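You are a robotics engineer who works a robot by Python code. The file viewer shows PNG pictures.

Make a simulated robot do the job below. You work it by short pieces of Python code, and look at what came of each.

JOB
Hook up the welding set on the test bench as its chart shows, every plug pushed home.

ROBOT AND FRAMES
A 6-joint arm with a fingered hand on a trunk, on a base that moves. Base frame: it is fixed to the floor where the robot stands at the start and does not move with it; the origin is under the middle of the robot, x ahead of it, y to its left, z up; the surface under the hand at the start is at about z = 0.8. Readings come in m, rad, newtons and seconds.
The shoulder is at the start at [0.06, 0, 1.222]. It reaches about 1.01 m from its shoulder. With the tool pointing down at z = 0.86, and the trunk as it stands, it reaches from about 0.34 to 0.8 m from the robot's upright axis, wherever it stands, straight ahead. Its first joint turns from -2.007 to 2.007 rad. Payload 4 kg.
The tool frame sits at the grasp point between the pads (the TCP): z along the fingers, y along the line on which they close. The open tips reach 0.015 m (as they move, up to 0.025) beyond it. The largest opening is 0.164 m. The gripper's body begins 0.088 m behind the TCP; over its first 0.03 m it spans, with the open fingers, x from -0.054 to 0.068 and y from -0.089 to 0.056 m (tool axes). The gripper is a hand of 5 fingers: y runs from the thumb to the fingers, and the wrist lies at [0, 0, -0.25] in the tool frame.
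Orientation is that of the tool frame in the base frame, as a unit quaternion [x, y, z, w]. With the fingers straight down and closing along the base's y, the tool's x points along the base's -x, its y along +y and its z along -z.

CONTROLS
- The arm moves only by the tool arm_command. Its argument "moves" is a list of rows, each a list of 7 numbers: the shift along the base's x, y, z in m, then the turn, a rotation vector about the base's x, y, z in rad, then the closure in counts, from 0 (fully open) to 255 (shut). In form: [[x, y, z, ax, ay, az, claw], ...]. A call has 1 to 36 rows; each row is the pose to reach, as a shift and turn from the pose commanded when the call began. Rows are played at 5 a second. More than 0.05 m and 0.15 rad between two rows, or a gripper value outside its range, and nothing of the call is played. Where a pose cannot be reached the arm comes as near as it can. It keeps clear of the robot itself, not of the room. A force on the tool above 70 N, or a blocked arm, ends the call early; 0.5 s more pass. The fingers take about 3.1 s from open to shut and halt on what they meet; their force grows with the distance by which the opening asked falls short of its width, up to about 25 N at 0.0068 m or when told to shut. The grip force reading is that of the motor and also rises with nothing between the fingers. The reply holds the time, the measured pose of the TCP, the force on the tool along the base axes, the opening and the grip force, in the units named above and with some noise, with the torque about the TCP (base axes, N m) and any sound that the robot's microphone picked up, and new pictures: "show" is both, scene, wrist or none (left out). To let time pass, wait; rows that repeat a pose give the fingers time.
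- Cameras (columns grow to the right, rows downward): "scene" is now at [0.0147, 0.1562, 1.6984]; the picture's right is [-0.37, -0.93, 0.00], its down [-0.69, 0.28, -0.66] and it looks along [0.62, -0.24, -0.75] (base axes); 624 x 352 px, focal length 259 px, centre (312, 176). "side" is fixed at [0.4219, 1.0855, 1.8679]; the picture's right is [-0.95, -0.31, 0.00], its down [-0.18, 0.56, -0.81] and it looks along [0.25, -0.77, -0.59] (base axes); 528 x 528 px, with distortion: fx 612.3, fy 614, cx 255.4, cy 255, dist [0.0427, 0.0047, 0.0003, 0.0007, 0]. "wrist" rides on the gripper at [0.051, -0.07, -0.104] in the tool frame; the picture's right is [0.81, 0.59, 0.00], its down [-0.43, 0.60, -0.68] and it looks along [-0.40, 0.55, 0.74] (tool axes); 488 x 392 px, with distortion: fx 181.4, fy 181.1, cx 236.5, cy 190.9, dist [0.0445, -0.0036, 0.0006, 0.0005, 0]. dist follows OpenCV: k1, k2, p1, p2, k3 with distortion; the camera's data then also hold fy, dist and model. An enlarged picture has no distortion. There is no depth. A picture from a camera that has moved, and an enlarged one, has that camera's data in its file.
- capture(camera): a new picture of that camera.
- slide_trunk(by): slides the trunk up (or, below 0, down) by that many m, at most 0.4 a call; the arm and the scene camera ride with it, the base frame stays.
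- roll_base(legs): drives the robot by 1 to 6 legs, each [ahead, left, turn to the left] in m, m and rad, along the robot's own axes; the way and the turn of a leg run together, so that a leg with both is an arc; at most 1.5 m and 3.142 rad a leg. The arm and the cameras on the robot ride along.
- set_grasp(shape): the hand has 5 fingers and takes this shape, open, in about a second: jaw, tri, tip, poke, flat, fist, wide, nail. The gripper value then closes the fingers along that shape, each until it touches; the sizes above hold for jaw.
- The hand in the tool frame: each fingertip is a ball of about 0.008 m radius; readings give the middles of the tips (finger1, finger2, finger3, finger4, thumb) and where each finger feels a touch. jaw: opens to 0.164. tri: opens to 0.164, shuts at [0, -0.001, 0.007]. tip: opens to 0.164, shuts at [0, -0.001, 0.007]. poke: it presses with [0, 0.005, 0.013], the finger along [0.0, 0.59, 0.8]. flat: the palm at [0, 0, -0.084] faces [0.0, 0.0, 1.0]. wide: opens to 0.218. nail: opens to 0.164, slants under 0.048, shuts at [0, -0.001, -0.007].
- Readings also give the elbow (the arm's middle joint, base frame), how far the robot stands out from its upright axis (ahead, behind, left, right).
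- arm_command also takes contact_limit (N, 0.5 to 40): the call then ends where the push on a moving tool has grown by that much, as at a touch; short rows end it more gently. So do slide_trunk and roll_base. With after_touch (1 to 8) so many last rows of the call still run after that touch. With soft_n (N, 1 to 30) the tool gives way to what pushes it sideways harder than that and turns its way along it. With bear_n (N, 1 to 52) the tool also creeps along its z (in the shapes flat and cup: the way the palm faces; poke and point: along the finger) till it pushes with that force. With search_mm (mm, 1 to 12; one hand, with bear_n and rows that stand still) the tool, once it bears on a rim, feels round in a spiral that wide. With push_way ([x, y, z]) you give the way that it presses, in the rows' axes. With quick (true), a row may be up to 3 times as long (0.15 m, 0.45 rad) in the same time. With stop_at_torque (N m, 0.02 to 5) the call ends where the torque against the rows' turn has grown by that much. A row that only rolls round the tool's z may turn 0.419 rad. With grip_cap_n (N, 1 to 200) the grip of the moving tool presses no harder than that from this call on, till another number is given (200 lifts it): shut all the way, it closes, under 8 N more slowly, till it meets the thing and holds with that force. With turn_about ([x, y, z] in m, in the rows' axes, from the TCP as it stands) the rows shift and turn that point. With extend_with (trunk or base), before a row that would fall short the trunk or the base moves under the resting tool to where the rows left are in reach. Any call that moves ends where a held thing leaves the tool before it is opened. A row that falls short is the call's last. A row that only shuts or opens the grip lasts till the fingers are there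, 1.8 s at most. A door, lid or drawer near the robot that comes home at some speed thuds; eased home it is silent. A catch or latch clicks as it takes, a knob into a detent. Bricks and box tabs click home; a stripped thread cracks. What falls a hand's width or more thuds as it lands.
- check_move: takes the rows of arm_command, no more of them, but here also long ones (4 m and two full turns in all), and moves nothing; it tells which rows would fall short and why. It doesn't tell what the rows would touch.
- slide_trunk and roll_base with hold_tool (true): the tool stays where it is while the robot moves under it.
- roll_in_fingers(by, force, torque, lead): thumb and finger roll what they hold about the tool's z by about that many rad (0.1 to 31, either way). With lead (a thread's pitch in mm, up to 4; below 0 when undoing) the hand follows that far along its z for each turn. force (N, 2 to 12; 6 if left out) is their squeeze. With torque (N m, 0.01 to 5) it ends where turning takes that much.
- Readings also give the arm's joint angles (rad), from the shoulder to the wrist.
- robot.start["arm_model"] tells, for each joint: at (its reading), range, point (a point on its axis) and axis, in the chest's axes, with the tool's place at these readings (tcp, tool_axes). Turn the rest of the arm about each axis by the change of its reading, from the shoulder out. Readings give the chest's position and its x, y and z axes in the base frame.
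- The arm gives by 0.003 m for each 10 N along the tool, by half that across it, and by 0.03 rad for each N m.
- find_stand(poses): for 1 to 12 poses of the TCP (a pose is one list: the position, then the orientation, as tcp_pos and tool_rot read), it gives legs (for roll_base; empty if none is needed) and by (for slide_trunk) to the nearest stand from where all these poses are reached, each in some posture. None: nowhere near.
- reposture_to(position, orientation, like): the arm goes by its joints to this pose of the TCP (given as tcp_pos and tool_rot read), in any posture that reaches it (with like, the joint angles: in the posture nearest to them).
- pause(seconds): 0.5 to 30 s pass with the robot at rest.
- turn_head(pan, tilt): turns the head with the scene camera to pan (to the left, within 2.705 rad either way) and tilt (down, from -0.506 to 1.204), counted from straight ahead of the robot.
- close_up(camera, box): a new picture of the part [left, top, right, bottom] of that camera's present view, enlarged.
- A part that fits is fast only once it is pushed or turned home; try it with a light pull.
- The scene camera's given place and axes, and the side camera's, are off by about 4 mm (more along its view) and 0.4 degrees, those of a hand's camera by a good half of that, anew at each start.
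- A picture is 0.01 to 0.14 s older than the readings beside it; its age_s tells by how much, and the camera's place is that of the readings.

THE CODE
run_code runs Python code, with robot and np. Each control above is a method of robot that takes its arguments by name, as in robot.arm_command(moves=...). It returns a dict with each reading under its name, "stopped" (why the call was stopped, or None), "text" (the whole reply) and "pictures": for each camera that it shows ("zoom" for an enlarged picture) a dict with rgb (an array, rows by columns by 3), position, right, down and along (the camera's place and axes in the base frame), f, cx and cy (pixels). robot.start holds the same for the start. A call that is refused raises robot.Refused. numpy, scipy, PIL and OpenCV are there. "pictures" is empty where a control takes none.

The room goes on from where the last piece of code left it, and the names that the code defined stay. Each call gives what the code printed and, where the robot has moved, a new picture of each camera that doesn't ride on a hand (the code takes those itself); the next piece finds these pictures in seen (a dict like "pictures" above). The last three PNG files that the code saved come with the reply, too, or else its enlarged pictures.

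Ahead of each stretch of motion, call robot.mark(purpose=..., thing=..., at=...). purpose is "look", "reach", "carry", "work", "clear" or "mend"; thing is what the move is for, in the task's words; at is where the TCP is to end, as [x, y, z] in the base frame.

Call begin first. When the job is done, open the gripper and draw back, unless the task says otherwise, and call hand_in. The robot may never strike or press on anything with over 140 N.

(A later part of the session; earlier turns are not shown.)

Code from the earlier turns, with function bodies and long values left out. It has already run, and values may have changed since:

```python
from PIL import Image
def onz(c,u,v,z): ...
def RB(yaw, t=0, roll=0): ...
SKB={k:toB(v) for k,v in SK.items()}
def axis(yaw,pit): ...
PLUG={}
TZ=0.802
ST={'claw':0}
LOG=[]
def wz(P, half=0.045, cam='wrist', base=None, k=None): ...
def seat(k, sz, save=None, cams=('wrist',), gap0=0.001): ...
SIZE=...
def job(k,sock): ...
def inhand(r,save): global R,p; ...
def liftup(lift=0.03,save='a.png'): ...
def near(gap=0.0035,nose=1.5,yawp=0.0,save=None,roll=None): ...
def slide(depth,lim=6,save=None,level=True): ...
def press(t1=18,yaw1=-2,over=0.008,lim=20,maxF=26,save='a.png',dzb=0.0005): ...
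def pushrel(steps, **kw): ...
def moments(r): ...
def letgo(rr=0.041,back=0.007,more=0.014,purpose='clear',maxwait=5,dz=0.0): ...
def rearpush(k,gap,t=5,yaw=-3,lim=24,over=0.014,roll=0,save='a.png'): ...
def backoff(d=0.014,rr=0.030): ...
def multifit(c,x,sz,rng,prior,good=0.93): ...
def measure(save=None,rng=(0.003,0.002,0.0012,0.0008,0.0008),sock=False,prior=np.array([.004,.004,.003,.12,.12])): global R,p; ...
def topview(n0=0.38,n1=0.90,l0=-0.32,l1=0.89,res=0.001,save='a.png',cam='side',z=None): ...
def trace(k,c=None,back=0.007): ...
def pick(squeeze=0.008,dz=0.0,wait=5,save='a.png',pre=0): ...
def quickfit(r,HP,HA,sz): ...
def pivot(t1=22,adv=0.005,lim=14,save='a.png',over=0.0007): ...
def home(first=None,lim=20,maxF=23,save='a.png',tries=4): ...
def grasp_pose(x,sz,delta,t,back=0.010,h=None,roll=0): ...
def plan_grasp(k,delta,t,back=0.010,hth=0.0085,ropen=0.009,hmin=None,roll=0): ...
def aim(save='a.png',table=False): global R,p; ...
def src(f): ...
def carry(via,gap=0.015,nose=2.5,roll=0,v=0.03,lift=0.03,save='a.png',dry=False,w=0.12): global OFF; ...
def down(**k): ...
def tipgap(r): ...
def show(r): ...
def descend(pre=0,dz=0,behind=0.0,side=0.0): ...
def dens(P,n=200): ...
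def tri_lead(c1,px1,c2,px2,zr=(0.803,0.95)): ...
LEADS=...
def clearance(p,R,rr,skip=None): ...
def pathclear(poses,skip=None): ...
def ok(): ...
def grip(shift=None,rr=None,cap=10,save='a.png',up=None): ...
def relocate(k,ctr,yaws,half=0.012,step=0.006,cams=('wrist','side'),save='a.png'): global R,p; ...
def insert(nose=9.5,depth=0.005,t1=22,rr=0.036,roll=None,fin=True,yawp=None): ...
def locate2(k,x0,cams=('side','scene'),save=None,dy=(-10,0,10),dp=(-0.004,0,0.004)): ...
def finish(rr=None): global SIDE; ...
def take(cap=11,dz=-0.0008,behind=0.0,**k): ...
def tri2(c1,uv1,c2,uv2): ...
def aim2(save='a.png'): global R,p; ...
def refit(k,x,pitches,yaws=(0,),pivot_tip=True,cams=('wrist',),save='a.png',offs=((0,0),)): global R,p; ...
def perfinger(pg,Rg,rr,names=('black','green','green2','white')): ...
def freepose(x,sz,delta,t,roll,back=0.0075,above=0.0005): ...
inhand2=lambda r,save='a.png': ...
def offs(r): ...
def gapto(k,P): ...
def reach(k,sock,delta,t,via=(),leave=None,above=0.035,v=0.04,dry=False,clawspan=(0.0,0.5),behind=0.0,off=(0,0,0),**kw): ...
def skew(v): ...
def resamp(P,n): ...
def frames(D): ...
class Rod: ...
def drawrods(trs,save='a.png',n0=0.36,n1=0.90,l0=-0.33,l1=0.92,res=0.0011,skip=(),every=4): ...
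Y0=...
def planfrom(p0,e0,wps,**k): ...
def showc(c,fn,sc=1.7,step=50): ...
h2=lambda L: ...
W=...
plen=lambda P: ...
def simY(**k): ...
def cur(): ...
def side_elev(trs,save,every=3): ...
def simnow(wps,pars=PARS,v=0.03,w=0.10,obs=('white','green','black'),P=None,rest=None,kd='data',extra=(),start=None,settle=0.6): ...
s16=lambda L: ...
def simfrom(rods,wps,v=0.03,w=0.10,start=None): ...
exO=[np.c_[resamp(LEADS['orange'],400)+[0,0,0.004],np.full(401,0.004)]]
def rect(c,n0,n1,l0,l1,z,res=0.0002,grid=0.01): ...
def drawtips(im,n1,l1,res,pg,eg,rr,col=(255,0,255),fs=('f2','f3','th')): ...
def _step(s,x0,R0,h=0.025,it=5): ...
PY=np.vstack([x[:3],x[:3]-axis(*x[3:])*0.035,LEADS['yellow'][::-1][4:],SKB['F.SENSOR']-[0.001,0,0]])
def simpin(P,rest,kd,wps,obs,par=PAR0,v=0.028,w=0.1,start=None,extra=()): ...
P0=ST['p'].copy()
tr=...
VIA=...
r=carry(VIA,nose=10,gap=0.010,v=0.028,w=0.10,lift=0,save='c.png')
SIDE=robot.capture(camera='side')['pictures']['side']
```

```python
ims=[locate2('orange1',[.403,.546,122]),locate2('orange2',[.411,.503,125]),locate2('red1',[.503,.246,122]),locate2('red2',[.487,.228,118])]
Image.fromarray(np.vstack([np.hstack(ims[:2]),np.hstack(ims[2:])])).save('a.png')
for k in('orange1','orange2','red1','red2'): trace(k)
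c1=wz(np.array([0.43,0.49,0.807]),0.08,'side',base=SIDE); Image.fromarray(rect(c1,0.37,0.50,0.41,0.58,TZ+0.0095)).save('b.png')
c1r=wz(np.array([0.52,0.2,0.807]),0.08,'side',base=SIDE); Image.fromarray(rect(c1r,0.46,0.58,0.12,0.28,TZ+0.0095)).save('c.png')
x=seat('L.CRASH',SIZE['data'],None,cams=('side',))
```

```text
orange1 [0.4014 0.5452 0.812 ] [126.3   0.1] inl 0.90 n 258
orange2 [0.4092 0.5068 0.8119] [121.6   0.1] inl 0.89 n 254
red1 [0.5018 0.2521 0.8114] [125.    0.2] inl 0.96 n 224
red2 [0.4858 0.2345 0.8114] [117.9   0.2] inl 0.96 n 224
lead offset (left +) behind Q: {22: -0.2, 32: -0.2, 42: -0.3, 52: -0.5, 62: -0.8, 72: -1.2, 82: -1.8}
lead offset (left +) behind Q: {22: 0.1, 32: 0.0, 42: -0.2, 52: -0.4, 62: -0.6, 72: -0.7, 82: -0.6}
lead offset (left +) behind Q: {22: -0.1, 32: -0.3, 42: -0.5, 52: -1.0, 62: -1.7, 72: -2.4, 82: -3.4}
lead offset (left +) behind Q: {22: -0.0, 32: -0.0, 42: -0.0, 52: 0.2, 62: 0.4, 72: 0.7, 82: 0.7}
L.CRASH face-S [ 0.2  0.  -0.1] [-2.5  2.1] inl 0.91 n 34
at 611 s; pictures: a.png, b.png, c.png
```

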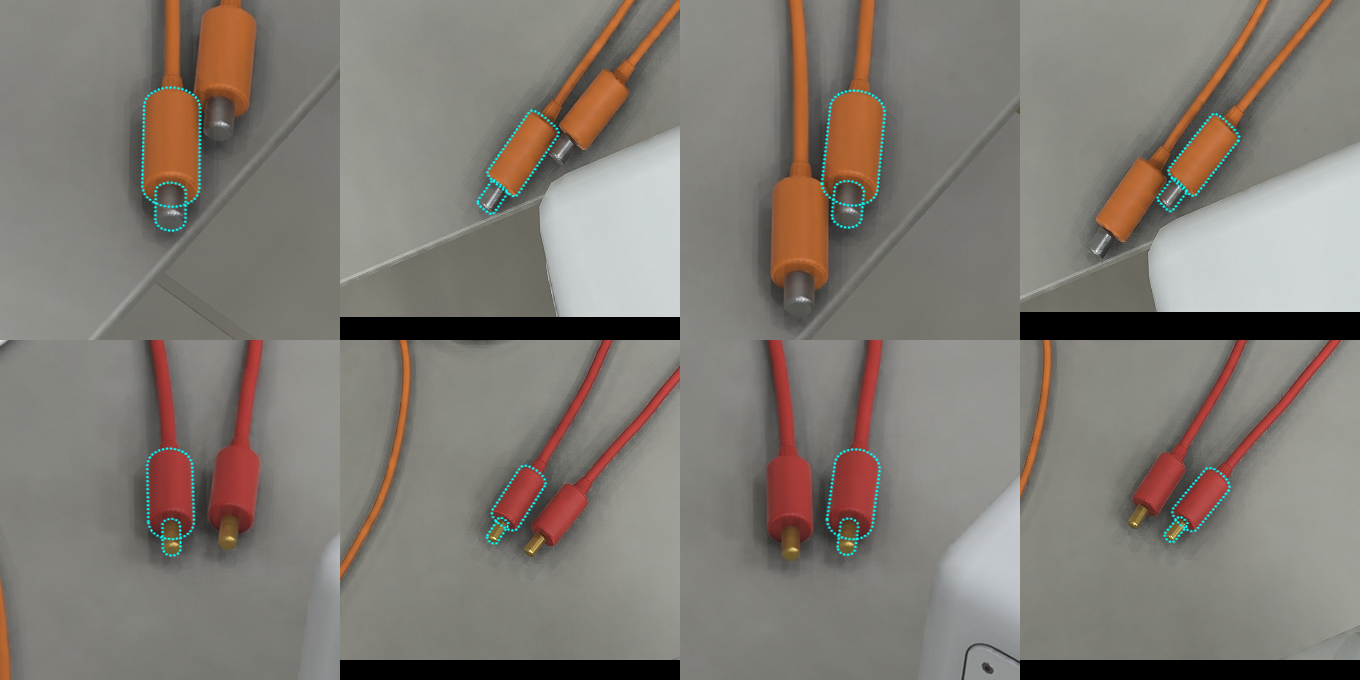

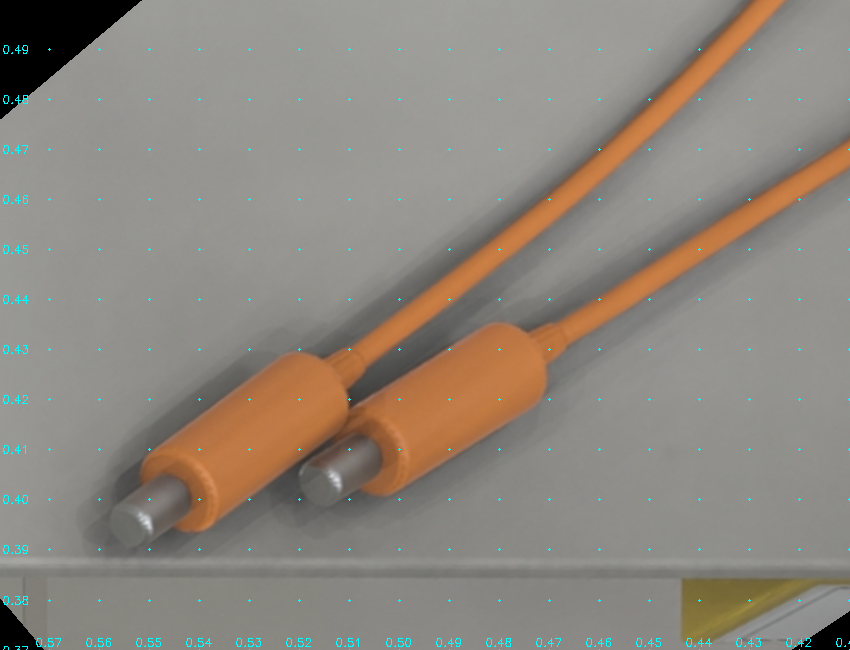

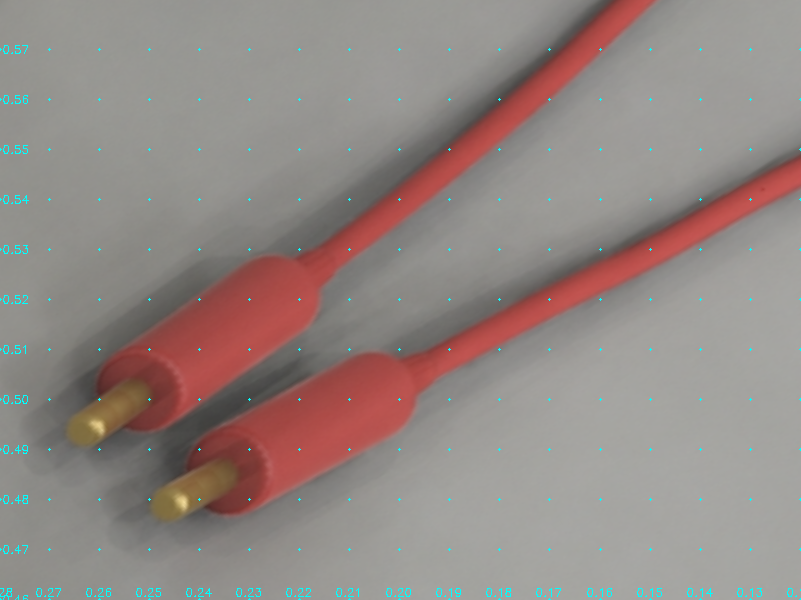

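```python
c1=wz(np.array([0.72,0.17,0.85]),0.26,'side',base=SIDE); c2=wz(np.array([0.72,0.17,0.85]),0.22,'scene')
showc(c1,'a.png',2); showc(c2,'b.png',2)
print(plen(LEADS['blue']),plen(LEADS['white']),plen(LEADS['green']))
```

```text
0.47128119259753953 0.82701588214652 0.4709554973713003
at 611 s; pictures: a.png, b.png
```

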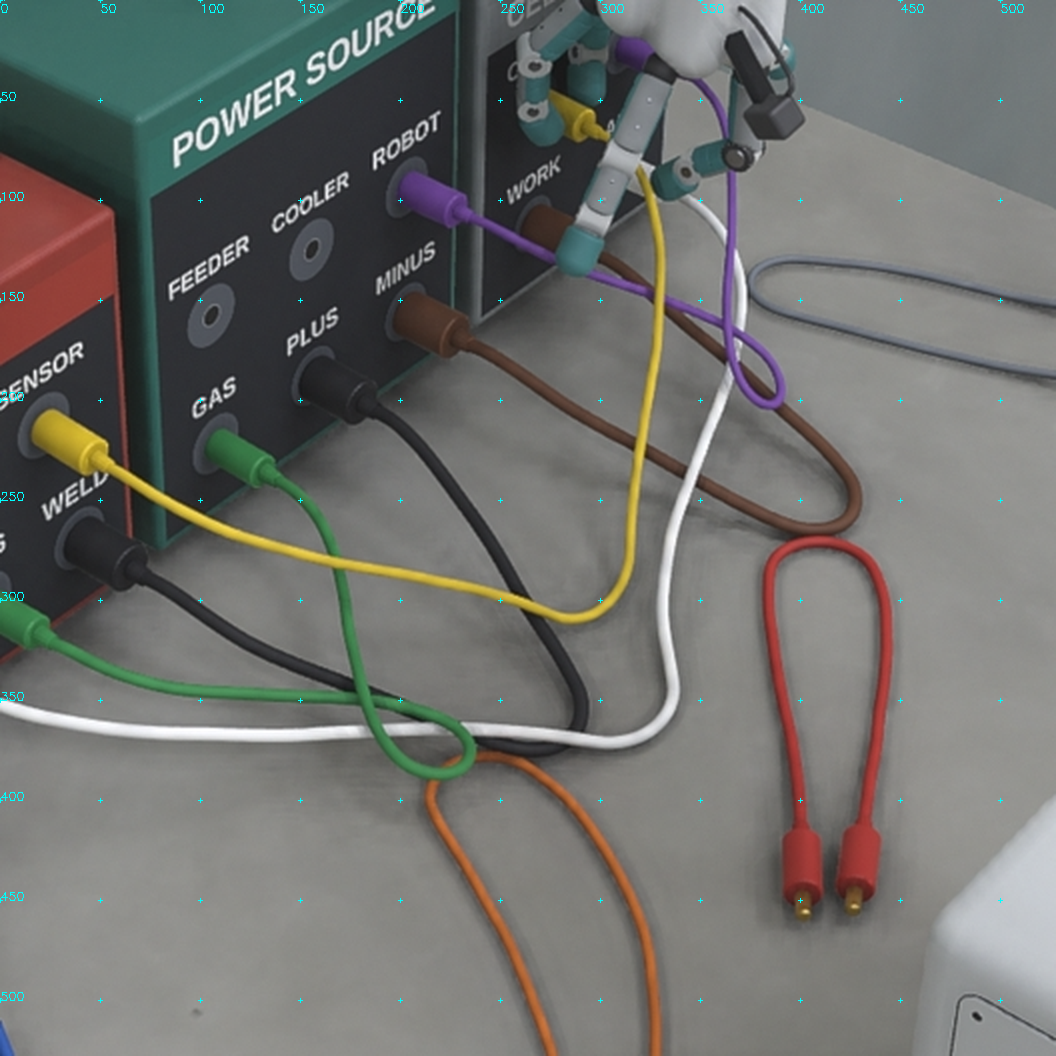

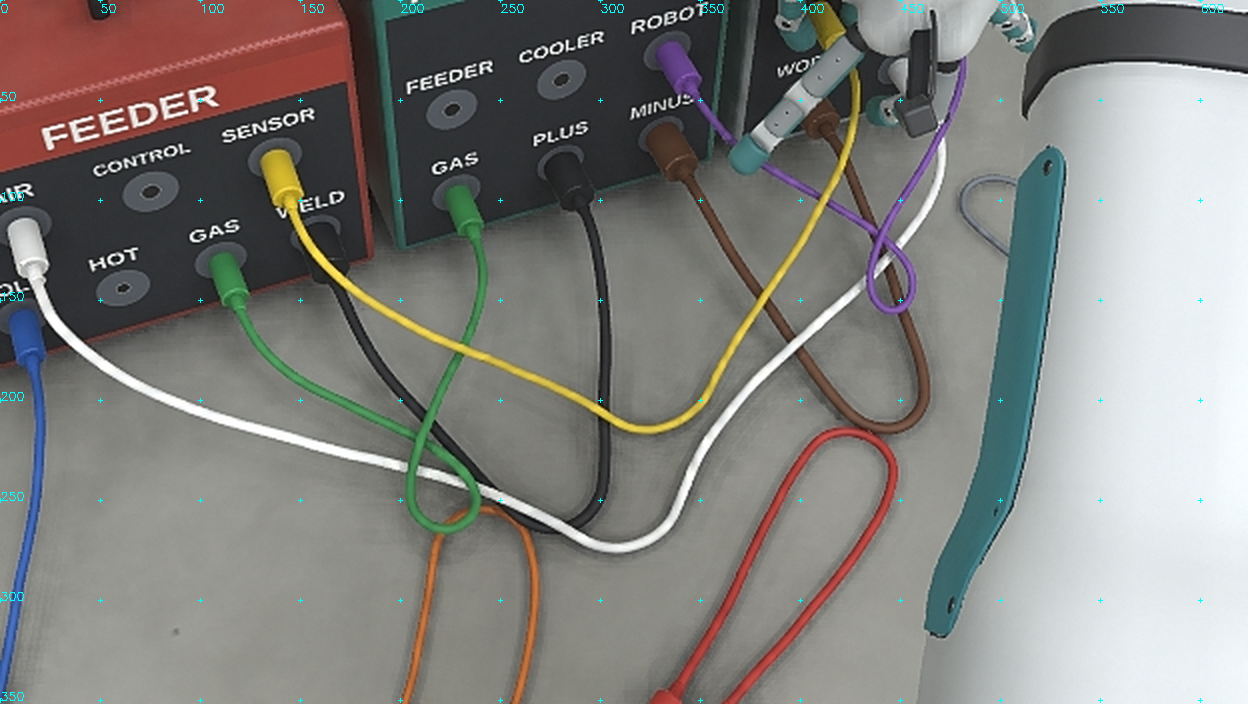

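```python
Yl=tri_lead(c1,h2([(110,466),(170,508),(250,542),(340,566),(440,584),(520,604),(570,617)]),c2,[h2([(292,210),(310,252),(360,300),(440,342),(530,376),(600,410),(645,430),(680,422)])]); 
Yr=tri_lead(c1,h2([(610,600),(630,560),(637,470),(650,370),(660,280),(655,200)]),c2,[h2([(645,430),(690,415),(720,372),(760,305),(810,230),(848,150),(856,90)])]); print(np.round(np.vstack([Yl,Yr]),3))
LEADS['yellow']=dens(np.vstack([[0.849,.338,.937],Yl[1:,:3],Yr[:,:3],[0.849,-.04,.937]]),150)
def onb(c,px,z): return np.array([onz(c,u,v,z) for u,v in px])
def plugends(k): x,sz=PLUG[k]; a=axis(x[3],0); return [x[:3],x[:3]-a*0.018,x[:3]-a*0.035,x[:3]-a*0.05-[0,0,0.0005]]
Rr_=onb(c1,h2([(790,730),(775,660),(768,590),(782,552),(820,541),(862,555),(885,600),(886,670),(876,745)]),TZ+0.0035); Rr_[[0,-1],2]+=0.002
RED0=dens(np.vstack([plugends('red1'),Rr_,plugends('red2')[::-1]]),300)
co=wz(np.array([0.55,0.39,0.81]),0.17,'side',base=SIDE); showc(co,'a.png',2)
cg=wz(np.array([0.68,-0.18,0.81]),0.14,'side',base=SIDE); showc(cg,'b.png',2)
print(plen(RED0),plen(LEADS['yellow'])+0.07)
```

```text
[[ 0.839  0.339  0.936  0.15 ]
 [ 0.805  0.336  0.927  0.292]
 [ 0.774  0.315  0.91   0.25 ]
 [ 0.751  0.279  0.885  0.3  ]
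 [ 0.729  0.23   0.854  0.269]
 [ 0.707  0.195  0.83   0.312]
 [ 0.693  0.173  0.815  0.232]
 [ 0.677  0.162  0.828  0.064]
 [ 0.693  0.123  0.82   0.145]
 [ 0.718  0.085  0.842  0.241]
 [ 0.744  0.04   0.867  0.256]
 [ 0.767  0.003  0.894  0.22 ]
 [ 0.788 -0.019  0.924  0.204]]
0.5394647750947291 0.691795787110663
at 611 s; pictures: a.png, b.png
```

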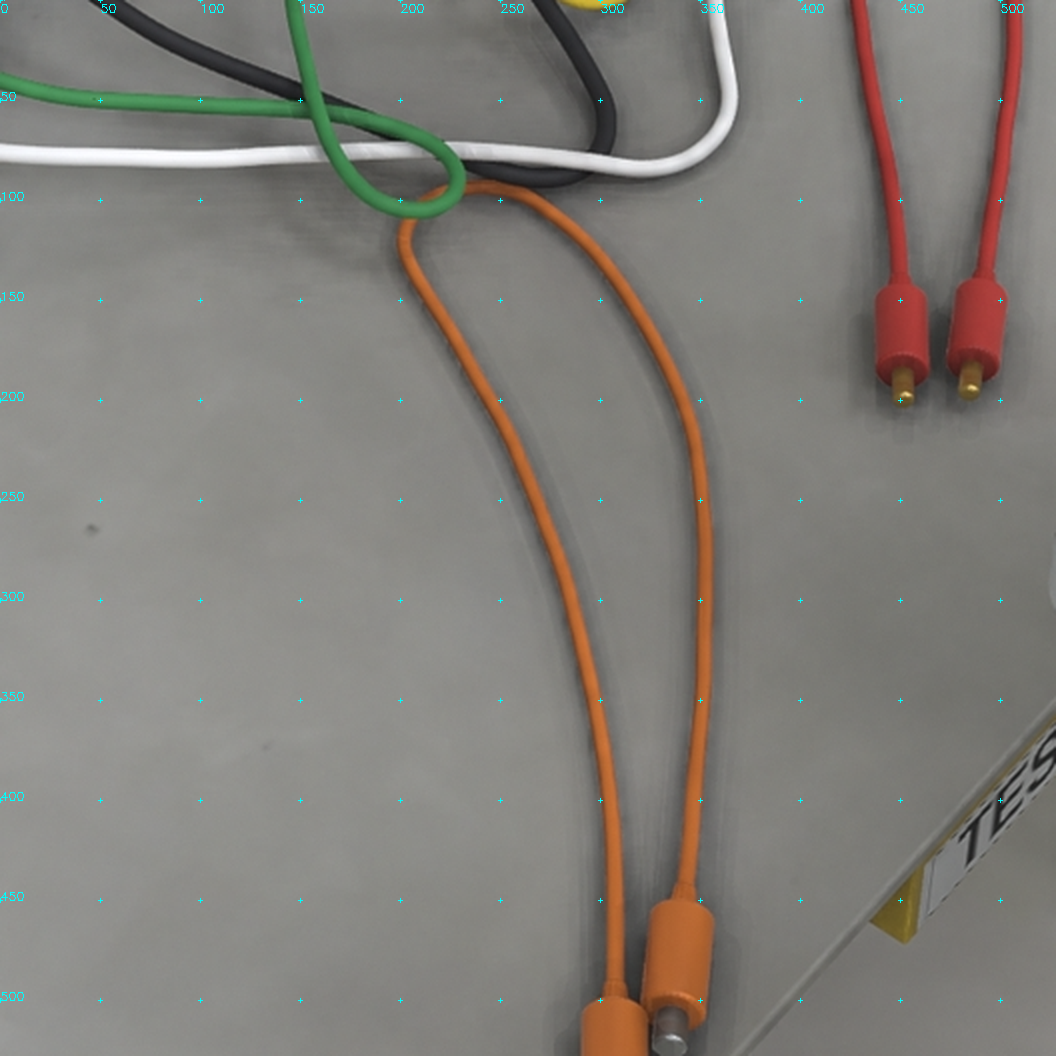

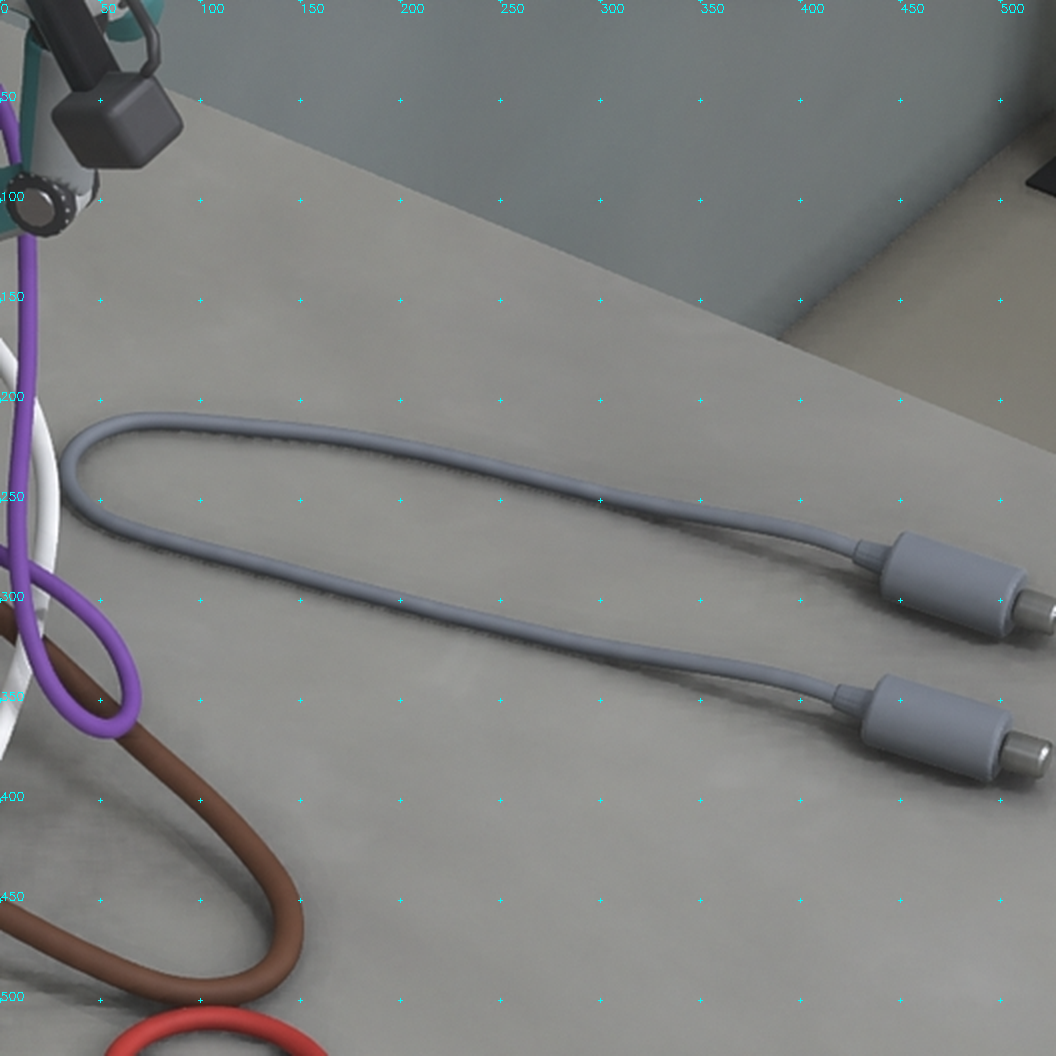

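```python
Or_=onb(co,h2([(613,880),(600,750),(568,590),(515,440),(450,335),(410,265),(410,222),(440,196),(490,187),(560,215),(630,300),(690,420),(706,560),(703,700),(692,810)]),TZ+0.0026); Or_[[0,-1],2]+=0.004
ORA0=dens(np.vstack([plugends('orange1'),Or_,plugends('orange2')[::-1]]),400); LEADS['orange']=ORA0[::3]; LEADS['red']=RED0[::3]
locate2('grey1',[.566,-.175,-157],cams=('side',)); locate2('grey2',[.586,-.221,-155],cams=('side',))
Gy_=onb(cg,h2([(720,668),(560,640),(400,600),(240,560),(120,530),(75,495),(75,450),(120,424),(220,424),(400,447),(580,487),(740,520)]),TZ+0.0026); Gy_[[0,-1],2]+=0.004
GRY0=dens(np.vstack([plugends('grey1'),Gy_,plugends('grey2')[::-1]]),300); LEADS['grey']=GRY0[::3]
print(plen(ORA0),plen(GRY0),plen(RED0))
def Urest(L,wd=0.048,hand=1):
    r_=wd/2; a=(L-np.pi*r_)/2; th=np.linspace(0,np.pi,40)[1:-1]
    return np.vstack([np.c_[np.linspace(0,-a,60),np.zeros(60),np.zeros(60)],np.c_[-a-r_*np.sin(th),hand*(r_-r_*np.cos(th)),0*th],np.c_[np.linspace(-a,0,60),np.full(60,hand*wd),np.zeros(60)]])
def relax(P,kd,rest,par,obs,T=2.0):
    rod=Rod(P,kd,rest=rest,**par); rod.setobs(obs); rod.pin=rod.P[-5:].copy(); x0,R0=rod.x0.copy(),rod.R[0].copy()
    for i in range(int(T/0.04)): rod.step(x0,R0,h=0.04)
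    X=rod.pts()[0]; return X,np.linalg.norm(resamp(X,30)-resamp(P,30),axis=1).mean()
def withplugs(L,k1,k2): return np.vstack([SKB[k1]-[0.001,0,0],L,SKB[k2]-[0.001,0,0]])
for nm,k1,k2,kd,hand,obs in(('blue','F.COLD','C.COLD','hose',1,('brown',)),('white','F.AIR','L.AIR','hose',-1,('black','brown')),('yellow','F.SENSOR','L.CRASH','data',-1,('black','purple','green'))):
    P=withplugs(LEADS[nm],k1,k2)
    print(nm,[(Lg,round(relax(P,kd,Urest(plen(P),hand=hand),dict(Lg=Lg,mp=0.5,mu=0.1,tau=0.1),obs)[1]*1000,1)) for Lg in(0.09,0.11,0.13,0.15,0.18,0.22)])
```

```text
grey1 [ 0.5574 -0.1744  0.812 ] [-170.   -0.] inl 0.97 n 76
grey2 [ 0.5809 -0.2286  0.812 ] [-146.   -0.] inl 0.84 n 62
0.7869591212213785 0.5467963509638454 0.5394647750947291
blue [(0.09, np.float64(3.8)), (0.11, np.float64(4.4)), (0.13, np.float64(5.5)), (0.15, np.float64(6.2)), (0.18, np.float64(6.9)), (0.22, np.float64(13.5))]
white [(0.09, np.float64(21.1)), (0.11, np.float64(13.4)), (0.13, np.float64(13.3)), (0.15, np.float64(13.2)), (0.18, np.float64(15.7)), (0.22, np.float64(18.8))]
yellow [(0.09, np.float64(9.5)), (0.11, np.float64(8.0)), (0.13, np.float64(9.8)), (0.15, np.float64(11.2)), (0.18, np.float64(22.5)), (0.22, np.float64(37.3))]
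at 611 s; pictures: 2041_zoom.png, 2042_zoom.png
```

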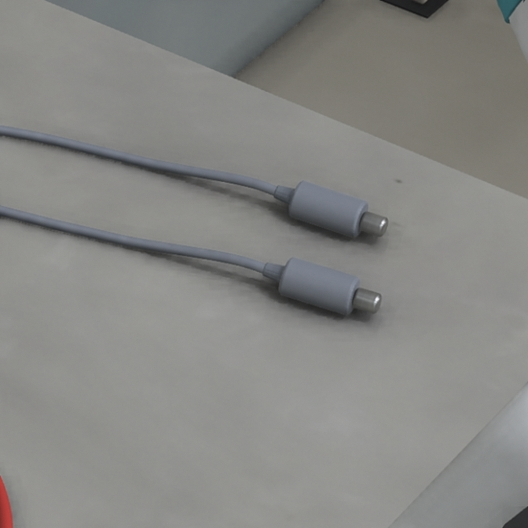

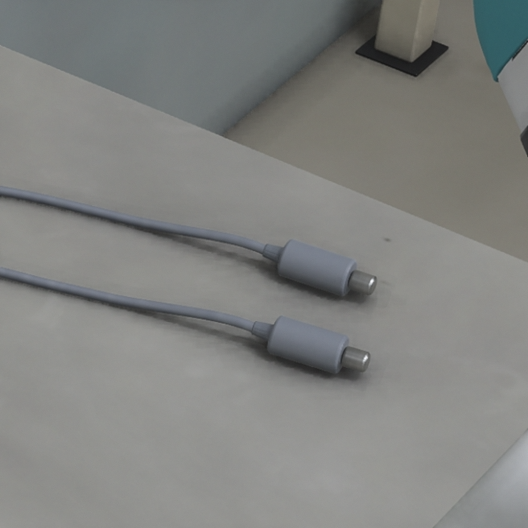

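```python
Wn=dens(np.vstack([[0.849,.494,.937],W[1:,:3]]),80); old=LEADS['white']; j=np.linalg.norm(old-Wn[-1],axis=1).argmin(); print(j,len(old),old[0],old[-1])
LEADS['white']=np.vstack([Wn,old[j+1:]]) if old[0,1]>0.4 else np.vstack([Wn,old[:j][::-1]])
def sockpose(k,hx,roll,t,gap):
    # tool pose with the plug's face 'gap' before socket k; hx is the plug's skew in the hand
    e=(np.degrees(np.arcsin(-hx)),t,roll); Rr=RB(*e); Q=SKB[k]-[gap+0.025,0,0]; return Q-Rr@np.array([0,0.018 if gap>0.003 else 0.013,0.005]),e
for k in('F.HOT','C.HOT'):
  for hx in(-0.18,-0.09,0.09,0.18):
    for roll in(-8,0,8,14):
        out=[]
        for t,gap in((11,0.024),(11,0.009),(22,0)):
            pp,e=sockpose(k,hx,roll,t,gap); cl=clearance(pp,RB(*e),0.024,skip=k); out.append('plugs %3.0f tab %2.0f'%(cl['plugs']*1000,cl['table']*1000))
        print(k,hx,roll,' | '.join(out),perfinger(pp,RB(*e),0.024,('white','blue','green','black','yellow')))
```

```text
66 150 [0.849 0.494 0.937] [ 0.849 -0.118  0.857]
F.HOT -0.18 -8 plugs  -8 tab 35 | plugs  -8 tab 35 | plugs  -8 tab 26 {'f1': {'white': -1, 'blue': 9}, 'f2': {'white': -4}, 'f4': {'black': 4}, 'th': {'white': 1}}
F.HOT -0.18 0 plugs   1 tab 36 | plugs  -2 tab 36 | plugs  -5 tab 30 {'f1': {'white': -4}, 'f2': {'white': 5}, 'f4': {'black': -5}, 'th': {'white': 6}}
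F.HOT -0.18 8 plugs   7 tab 35 | plugs   6 tab 35 | plugs   5 tab 26 {'f1': {'white': -5}, 'f4': {'black': 4}, 'th': {'white': 9}}
F.HOT -0.18 14 plugs  12 tab 24 | plugs  11 tab 24 | plugs  10 tab 15 {'f1': {'white': -4}, 'f4': {'black': 9}, 'th': {'white': 11}}
F.HOT -0.09 -8 plugs  -9 tab 35 | plugs -10 tab 35 | plugs  -8 tab 26 {'f1': {'white': 0}, 'f2': {'white': -6}, 'f4': {'black': 8}, 'th': {'white': -5}}
F.HOT -0.09 0 plugs   2 tab 36 | plugs  -2 tab 36 | plugs  -2 tab 30 {'f1': {'white': -2}, 'f2': {'white': 5}, 'f4': {'black': -1}, 'th': {'white': 0}}
F.HOT -0.09 8 plugs   8 tab 35 | plugs   7 tab 35 | plugs   7 tab 26 {'f1': {'white': -3}, 'f4': {'black': 6}, 'th': {'white': 4}}
F.HOT -0.09 14 plugs  13 tab 24 | plugs  13 tab 24 | plugs  13 tab 15 {'f1': {'white': -5}, 'th': {'white': 6}}
F.HOT 0.09 -8 plugs  -8 tab 35 | plugs -10 tab 35 | plugs -10 tab 26 {'f1': {'white': 5}, 'f2': {'white': -4}, 'th': {'white': -10}}
F.HOT 0.09 0 plugs  -0 tab 36 | plugs  -0 tab 36 | plugs  -2 tab 30 {'f1': {'white': -2}, 'f2': {'white': 7}, 'f4': {'black': 11}, 'th': {'white': -11}}
F.HOT 0.09 8 plugs   9 tab 35 | plugs   9 tab 35 | plugs   7 tab 26 {'f1': {'white': -5}, 'f4': {'green': 5}, 'th': {'white': -7}}
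F.HOT 0.09 14 plugs  15 tab 24 | plugs  15 tab 24 | plugs  14 tab 15 {'f1': {'white': -4}, 'f4': {'green': 0}, 'th': {'white': -5}}
F.HOT 0.18 -8 plugs  -7 tab 35 | plugs -10 tab 35 | plugs -10 tab 26 {'f1': {'white': 7}, 'f2': {'white': -1}, 'th': {'white': -6}}
F.HOT 0.18 0 plugs   1 tab 36 | plugs   1 tab 36 | plugs  -2 tab 30 {'f1': {'white': -1}, 'f2': {'white': 7}, 'f4': {'green': 6}, 'th': {'white': -9}}
F.HOT 0.18 8 plugs  10 tab 35 | plugs   8 tab 35 | plugs   5 tab 26 {'f1': {'white': -3}, 'f4': {'green': -3}, 'th': {'white': -11}}
F.HOT 0.18 14 plugs  17 tab 24 | plugs  13 tab 24 | plugs  11 tab 15 {'f1': {'white': -5}, 'f4': {'green': -7}, 'th': {'white': -9}}
C.HOT -0.18 -8 plugs  30 tab 35 | plugs  20 tab 35 | plugs   9 tab 26 {'f1': {'blue': 5}, 'f4': {'blue': 11}}
C.HOT -0.18 0 plugs  25 tab 36 | plugs  13 tab 36 | plugs   1 tab 30 {'f4': {'blue': 2}}
C.HOT -0.18 8 plugs  21 tab 35 | plugs   7 tab 35 | plugs  -4 tab 26 {'f4': {'blue': -6}}
C.HOT -0.18 14 plugs  21 tab 24 | plugs   6 tab 24 | plugs  -3 tab 15 {'f4': {'blue': -11}}
C.HOT -0.09 -8 plugs  33 tab 35 | plugs  25 tab 35 | plugs  11 tab 26 {'f1': {'blue': 8}, 'f4': {'blue': 10}}
C.HOT -0.09 0 plugs  33 tab 36 | plugs  19 tab 36 | plugs   6 tab 30 {'f4': {'blue': 1}}
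C.HOT -0.09 8 plugs  31 tab 35 | plugs  16 tab 35 | plugs   5 tab 26 {'f4': {'blue': -8}}
C.HOT -0.09 14 plugs  30 tab 24 | plugs  15 tab 24 | plugs   6 tab 15 {'f4': {'blue': -10}}
C.HOT 0.09 -8 plugs  36 tab 35 | plugs  24 tab 35 | plugs  14 tab 26 {'f1': {'blue': 11}, 'f4': {'blue': 10}}
C.HOT 0.09 0 plugs  39 tab 36 | plugs  29 tab 36 | plugs  18 tab 30 {'f4': {'blue': 0}}
C.HOT 0.09 8 plugs  43 tab 35 | plugs  34 tab 35 | plugs  23 tab 26 {'f4': {'blue': -9}}
C.HOT 0.09 14 plugs  44 tab 24 | plugs  33 tab 24 | plugs  24 tab 15 {'f4': {'blue': -10}}
C.HOT 0.18 -8 plugs  31 tab 35 | plugs  21 tab 35 | plugs  13 tab 26 {}
C.HOT 0.18 0 plugs  35 tab 36 | plugs  26 tab 36 | plugs  17 tab 30 {'f4': {'blue': -1}}
C.HOT 0.18 8 plugs  40 tab 35 | plugs  33 tab 35 | plugs  23 tab 26 {'f4': {'blue': -9}}
C.HOT 0.18 14 plugs  46 tab 24 | plugs  39 tab 24 | plugs  29 tab 15 {'f4': {'blue': -7}}
at 611 s; pictures: none, as the robot has not moved
```

```python
PH=[dict(Lg=0.13,mp=0.6,mu=0.22,tau=0.15,n=24),dict(Lg=0.13,mp=0.33,mu=0.22,tau=0.15,n=24),dict(Lg=0.15,mp=0.4,mu=0.3,tau=0.15,n=24)]
pgR,egR=plan_grasp('red1',10,0,back=0.008,ropen=0.007)
def lift_rods(P,kd,pars,start,wps,obs,v=0.035,w=0.12,rest=None):
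    path=planfrom(start[0],start[1],[(np.array(a,float),e) for a,e in wps],v=v,w=w); rods=[]; trs=[]
    for k in pars:
        rod=Rod(P,kd,rest=rest,**k); rod.setobs(obs,exO if 'orange' not in obs and kd=='hose' else ()); rod.ko=1500; trs.append(rod.run(path,None,None,settle=0.0)); rods.append(rod)
    return rods,trs,path
exO=[np.c_[resamp(LEADS['orange'],400)+[0,0,0.004],np.full(401,0.004)]]
OBS=('white','green','black','blue','yellow','brown')
UP=[(pgR+[0.004,-0.006,0.035],(135,2,0)),((0.565,0.145,0.99),(132,18,0)),((0.60,0.11,1.14),(128,35,0)),((0.615,0.20,1.30),(120,45,0)),((0.60,0.42,1.33),(105,45,0))]
RR=Urest(plen(RED0),hand=1)
rodsR,trs,pathU=lift_rods(RED0,'hose',PH,(pgR,egR),UP,OBS,rest=RR); print(len(pathU))
for i in range(0,len(pathU),2): print(i,np.round(pathU[i][0],2),*[np.round(tr[i,-1],3) for tr in trs],'bight',np.round(trs[0][i,13],2))
drawrods(trs,'a.png',skip=('red',),every=2); side_elev(trs,'b.png')
```

```text
grasp [0.5324 0.2149 0.8173] [135.   0.   0.] h 8.5 rc 26.4 thumb at -9.5
25
0 [0.53 0.21 0.82] [0.486 0.234 0.811] [0.486 0.234 0.811] [0.486 0.234 0.811] bight [0.64 0.03 0.81]
2 [0.54 0.21 0.85] [0.486 0.234 0.811] [0.485 0.234 0.812] [0.485 0.234 0.812] bight [0.64 0.03 0.81]
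4 [0.55 0.18 0.91] [0.484 0.233 0.811] [0.484 0.233 0.812] [0.484 0.233 0.811] bight [0.64 0.03 0.81]
6 [0.56 0.15 0.97] [0.48  0.231 0.811] [0.48  0.231 0.811] [0.48  0.231 0.811] bight [0.64 0.03 0.82]
8 [0.58 0.13 1.04] [0.477 0.23  0.809] [0.477 0.23  0.81 ] [0.478 0.23  0.809] bight [0.64 0.03 0.85]
10 [0.59 0.11 1.1 ] [0.475 0.229 0.809] [0.478 0.225 0.809] [0.488 0.211 0.809] bight [0.64 0.05 0.9 ]
12 [0.6  0.11 1.17] [0.487 0.212 0.81 ] [0.502 0.184 0.812] [0.518 0.161 0.813] bight [0.64 0.07 0.96]
14 [0.61 0.14 1.24] [0.523 0.17  0.814] [0.54  0.139 0.815] [0.561 0.117 0.816] bight [0.66 0.09 1.03]
16 [0.61 0.18 1.29] [0.604 0.133 0.827] [0.611 0.128 0.84 ] [0.61  0.128 0.856] bight [0.66 0.15 1.08]
18 [0.61 0.25 1.31] [0.632 0.199 0.851] [0.597 0.209 0.864] [0.579 0.214 0.881] bight [0.68 0.22 1.11]
20 [0.61 0.32 1.32] [0.583 0.3   0.861] [0.57  0.29  0.876] [0.572 0.285 0.891] bight [0.65 0.3  1.11]
22 [0.6  0.39 1.33] [0.584 0.352 0.865] [0.579 0.347 0.879] [0.573 0.348 0.894] bight [0.65 0.36 1.12]
24 [0.6  0.42 1.33] [0.59  0.405 0.865] [0.568 0.408 0.879] [0.558 0.41  0.896] bight [0.65 0.4  1.12]
at 611 s; pictures: a.png, b.png
```

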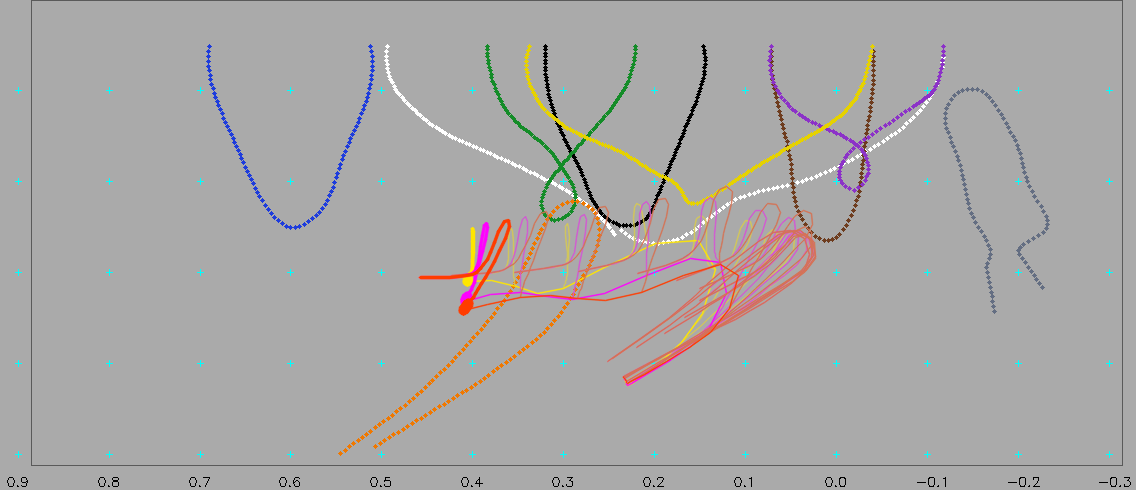

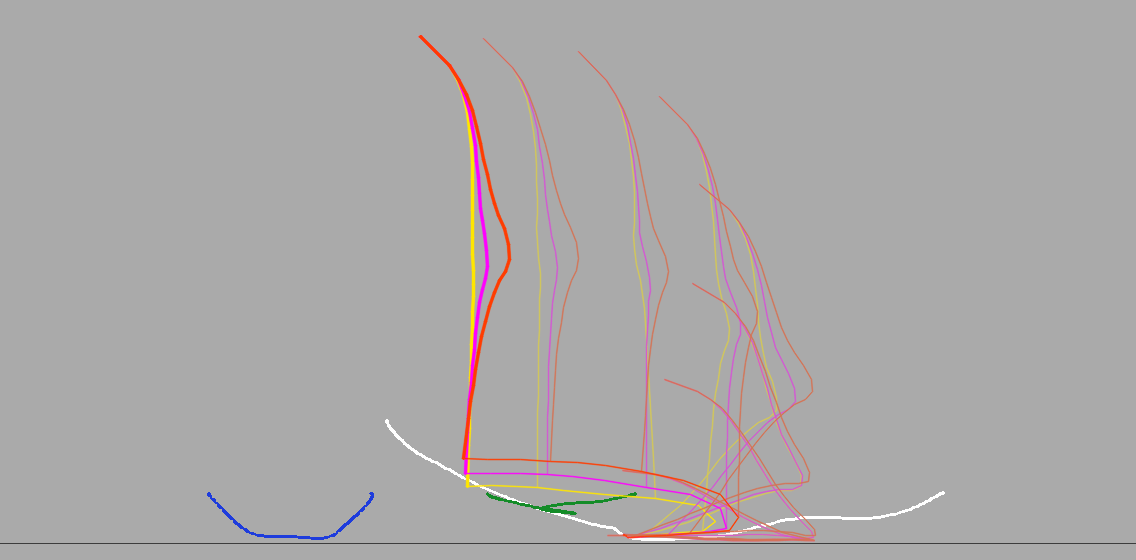

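```python
Wl=LEADS['white'].copy(); wgt=np.exp(-((Wl[:,1]-0.43)/0.06)**2)*(Wl[:,0]<0.83); Wl[:,2]-=0.028*wgt; exW=[np.c_[resamp(Wl,500),np.full(501,0.0032)]]
for rod in rodsR: rod.setobs(('green','black','blue','yellow'),exO+exW)
stU=(pathU[-1][0],(105,45,0))
ENDF=[((0.80,0.44,0.95),(10,11,9)),((0.815,0.443,0.88),(10,11,9)),((0.818,0.444,0.852),(10,11,9))]
D1=[((0.55,0.60,1.30),(80,42,0)),((0.57,0.62,1.22),(60,36,0)),((0.68,0.53,1.08),(30,24,4))]+ENDF
D2=[((0.56,0.62,1.30),(70,42,0)),((0.55,0.72,1.25),(50,40,0)),((0.66,0.57,1.10),(25,24,4))]+ENDF
D3=[((0.55,0.56,1.30),(70,42,0)),((0.52,0.60,1.25),(40,36,0)),((0.68,0.55,1.10),(10,24,4))]+ENDF
for C,fn in((D1,'a.png'),(D2,'b.png'),(D3,'c.png')):
    print(fn); trs,path=simfrom(rodsR,C,start=stU); drawrods(trs,fn,l0=0.1,skip=('red',),every=3)
```

```text
a.png
   end [0.528 0.638 0.811] yaw 120 bight [0.6  0.44 0.81] nmin 0.51
   end [0.55  0.644 0.812] yaw 114 bight [0.61 0.44 0.81] nmin 0.49
   end [0.54  0.626 0.812] yaw 117 bight [0.61 0.43 0.81] nmin 0.50
b.png
   end [0.553 0.68  0.812] yaw 114 bight [0.6  0.48 0.81] nmin 0.52
   end [0.592 0.668 0.812] yaw 103 bight [0.61 0.46 0.81] nmin 0.50
   end [0.598 0.665 0.812] yaw 101 bight [0.61 0.45 0.81] nmin 0.50
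c.png
   end [0.532 0.645 0.812] yaw 119 bight [0.6  0.45 0.81] nmin 0.50
   end [0.555 0.648 0.812] yaw 113 bight [0.61 0.44 0.81] nmin 0.47
   end [0.539 0.63  0.812] yaw 118 bight [0.61 0.43 0.81] nmin 0.47
at 611 s; pictures: a.png, b.png, c.png
```

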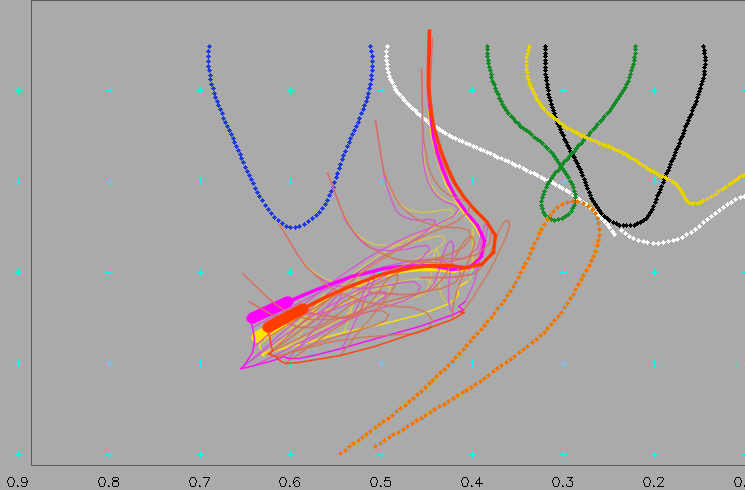

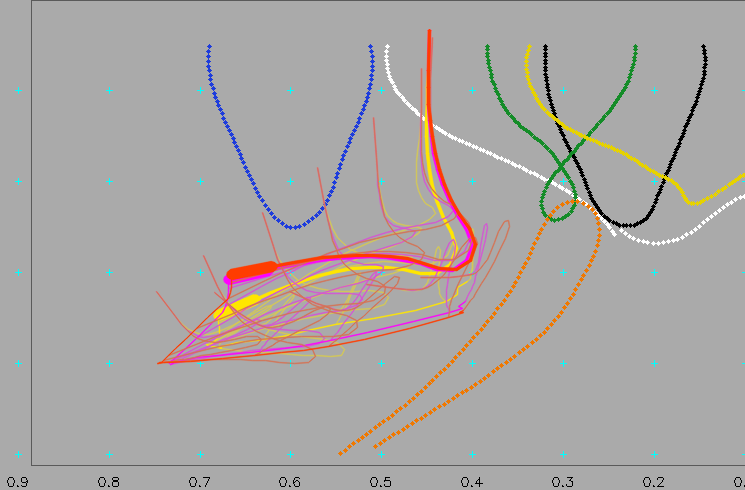

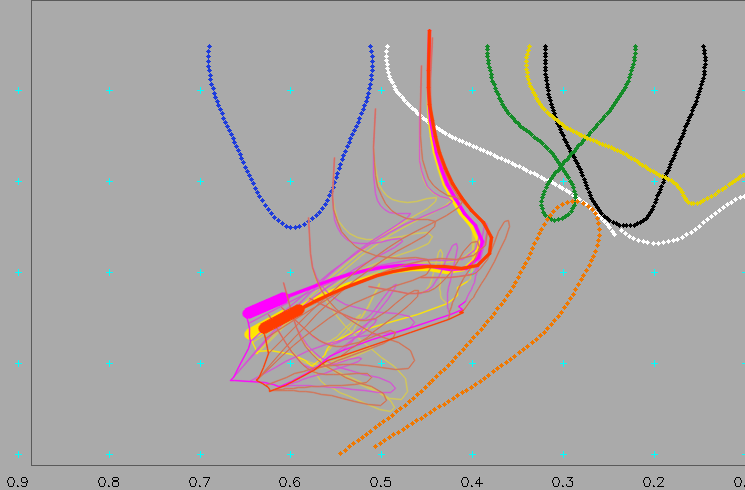

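```python
LV=[(ST['p']+[-0.005,0,0.024],(7.6,22,0)),(ST['p']+[-0.05,0.012,0.06],(12,15,0))]
VIA=[((0.64,0.10,0.99),(75,4,-2)),((0.55,0.20,0.92),(128,0,-4))]
aR=axis(PLUG['red1'][0][3],0); offR=-0.005*np.array([-aR[1],aR[0],0])
r=reach('red1','F.HOT',10,0,via=VIA,leave=LV,back=0.0075,ropen=0.006,roll=-4,hth=0.0095,off=offR)
```

```text
grasp [0.5324 0.2142 0.8183] [135.   0.  -4.] h 9.5 rc 26.4 thumb at -9.3
22 {'table': (34, 19), 'green': (37, 19), 'red': (23, 19)} at grasp {'table': (-1, 0), 'white': (16, 0), 'black': (25, 0), 'green': (26, 0), 'orange': (21, 0), 'red': (-8, 0)}
would fall short: row 23 (row 23: joint 6 at its end (1 is at the shoulder); short by 0.024 m and 0.017 rad; another posture of the arm reaches the last pose; with extend_with the robot looks for a place from which the rows are in reach)
fingertips at the last pose, as now bent (base frame): [[0.484, -0.078, 0.82], [0.543, 0.017, 0.809], [0.581, 0.033, 0.813], [0.69, 0.01, 0.836], [0.587, -0.033, 0.81]]
at 611 s; pictures: scene, side
```

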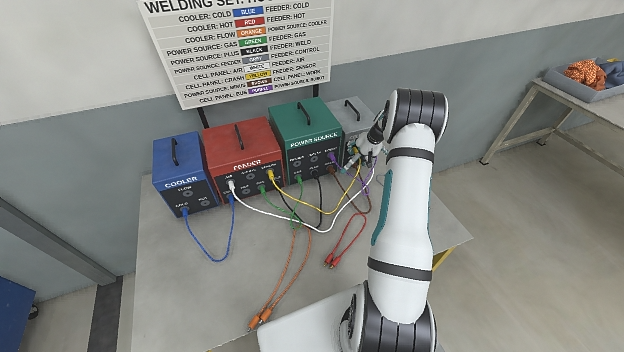

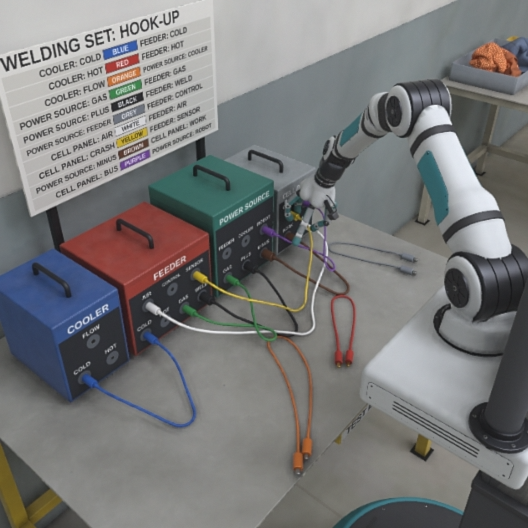

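```python
rl=[r_ for r_ in LOG if 'chest_position' in r_ or 'chest position' in r_]; print([k for k in LOG[-1].keys()])
```

```text
['stopped', 'text', 'time', 'tcp_pos', 'tool_rot', 'wrist_force', 'mean force', 'wrist_torque', 'width', 'finger_force', 'shape', 'fingertips', 'touch', 'joint angles', 'elbow', "joints allow a turn about the tool's z of", 'trunk travel left (down, up)', 'robot x, y, heading', 'stands out', 'chest position', 'chest axes', 'head pan, tilt', 'pictures']
at 611 s; pictures: none, as the robot has not moved
```

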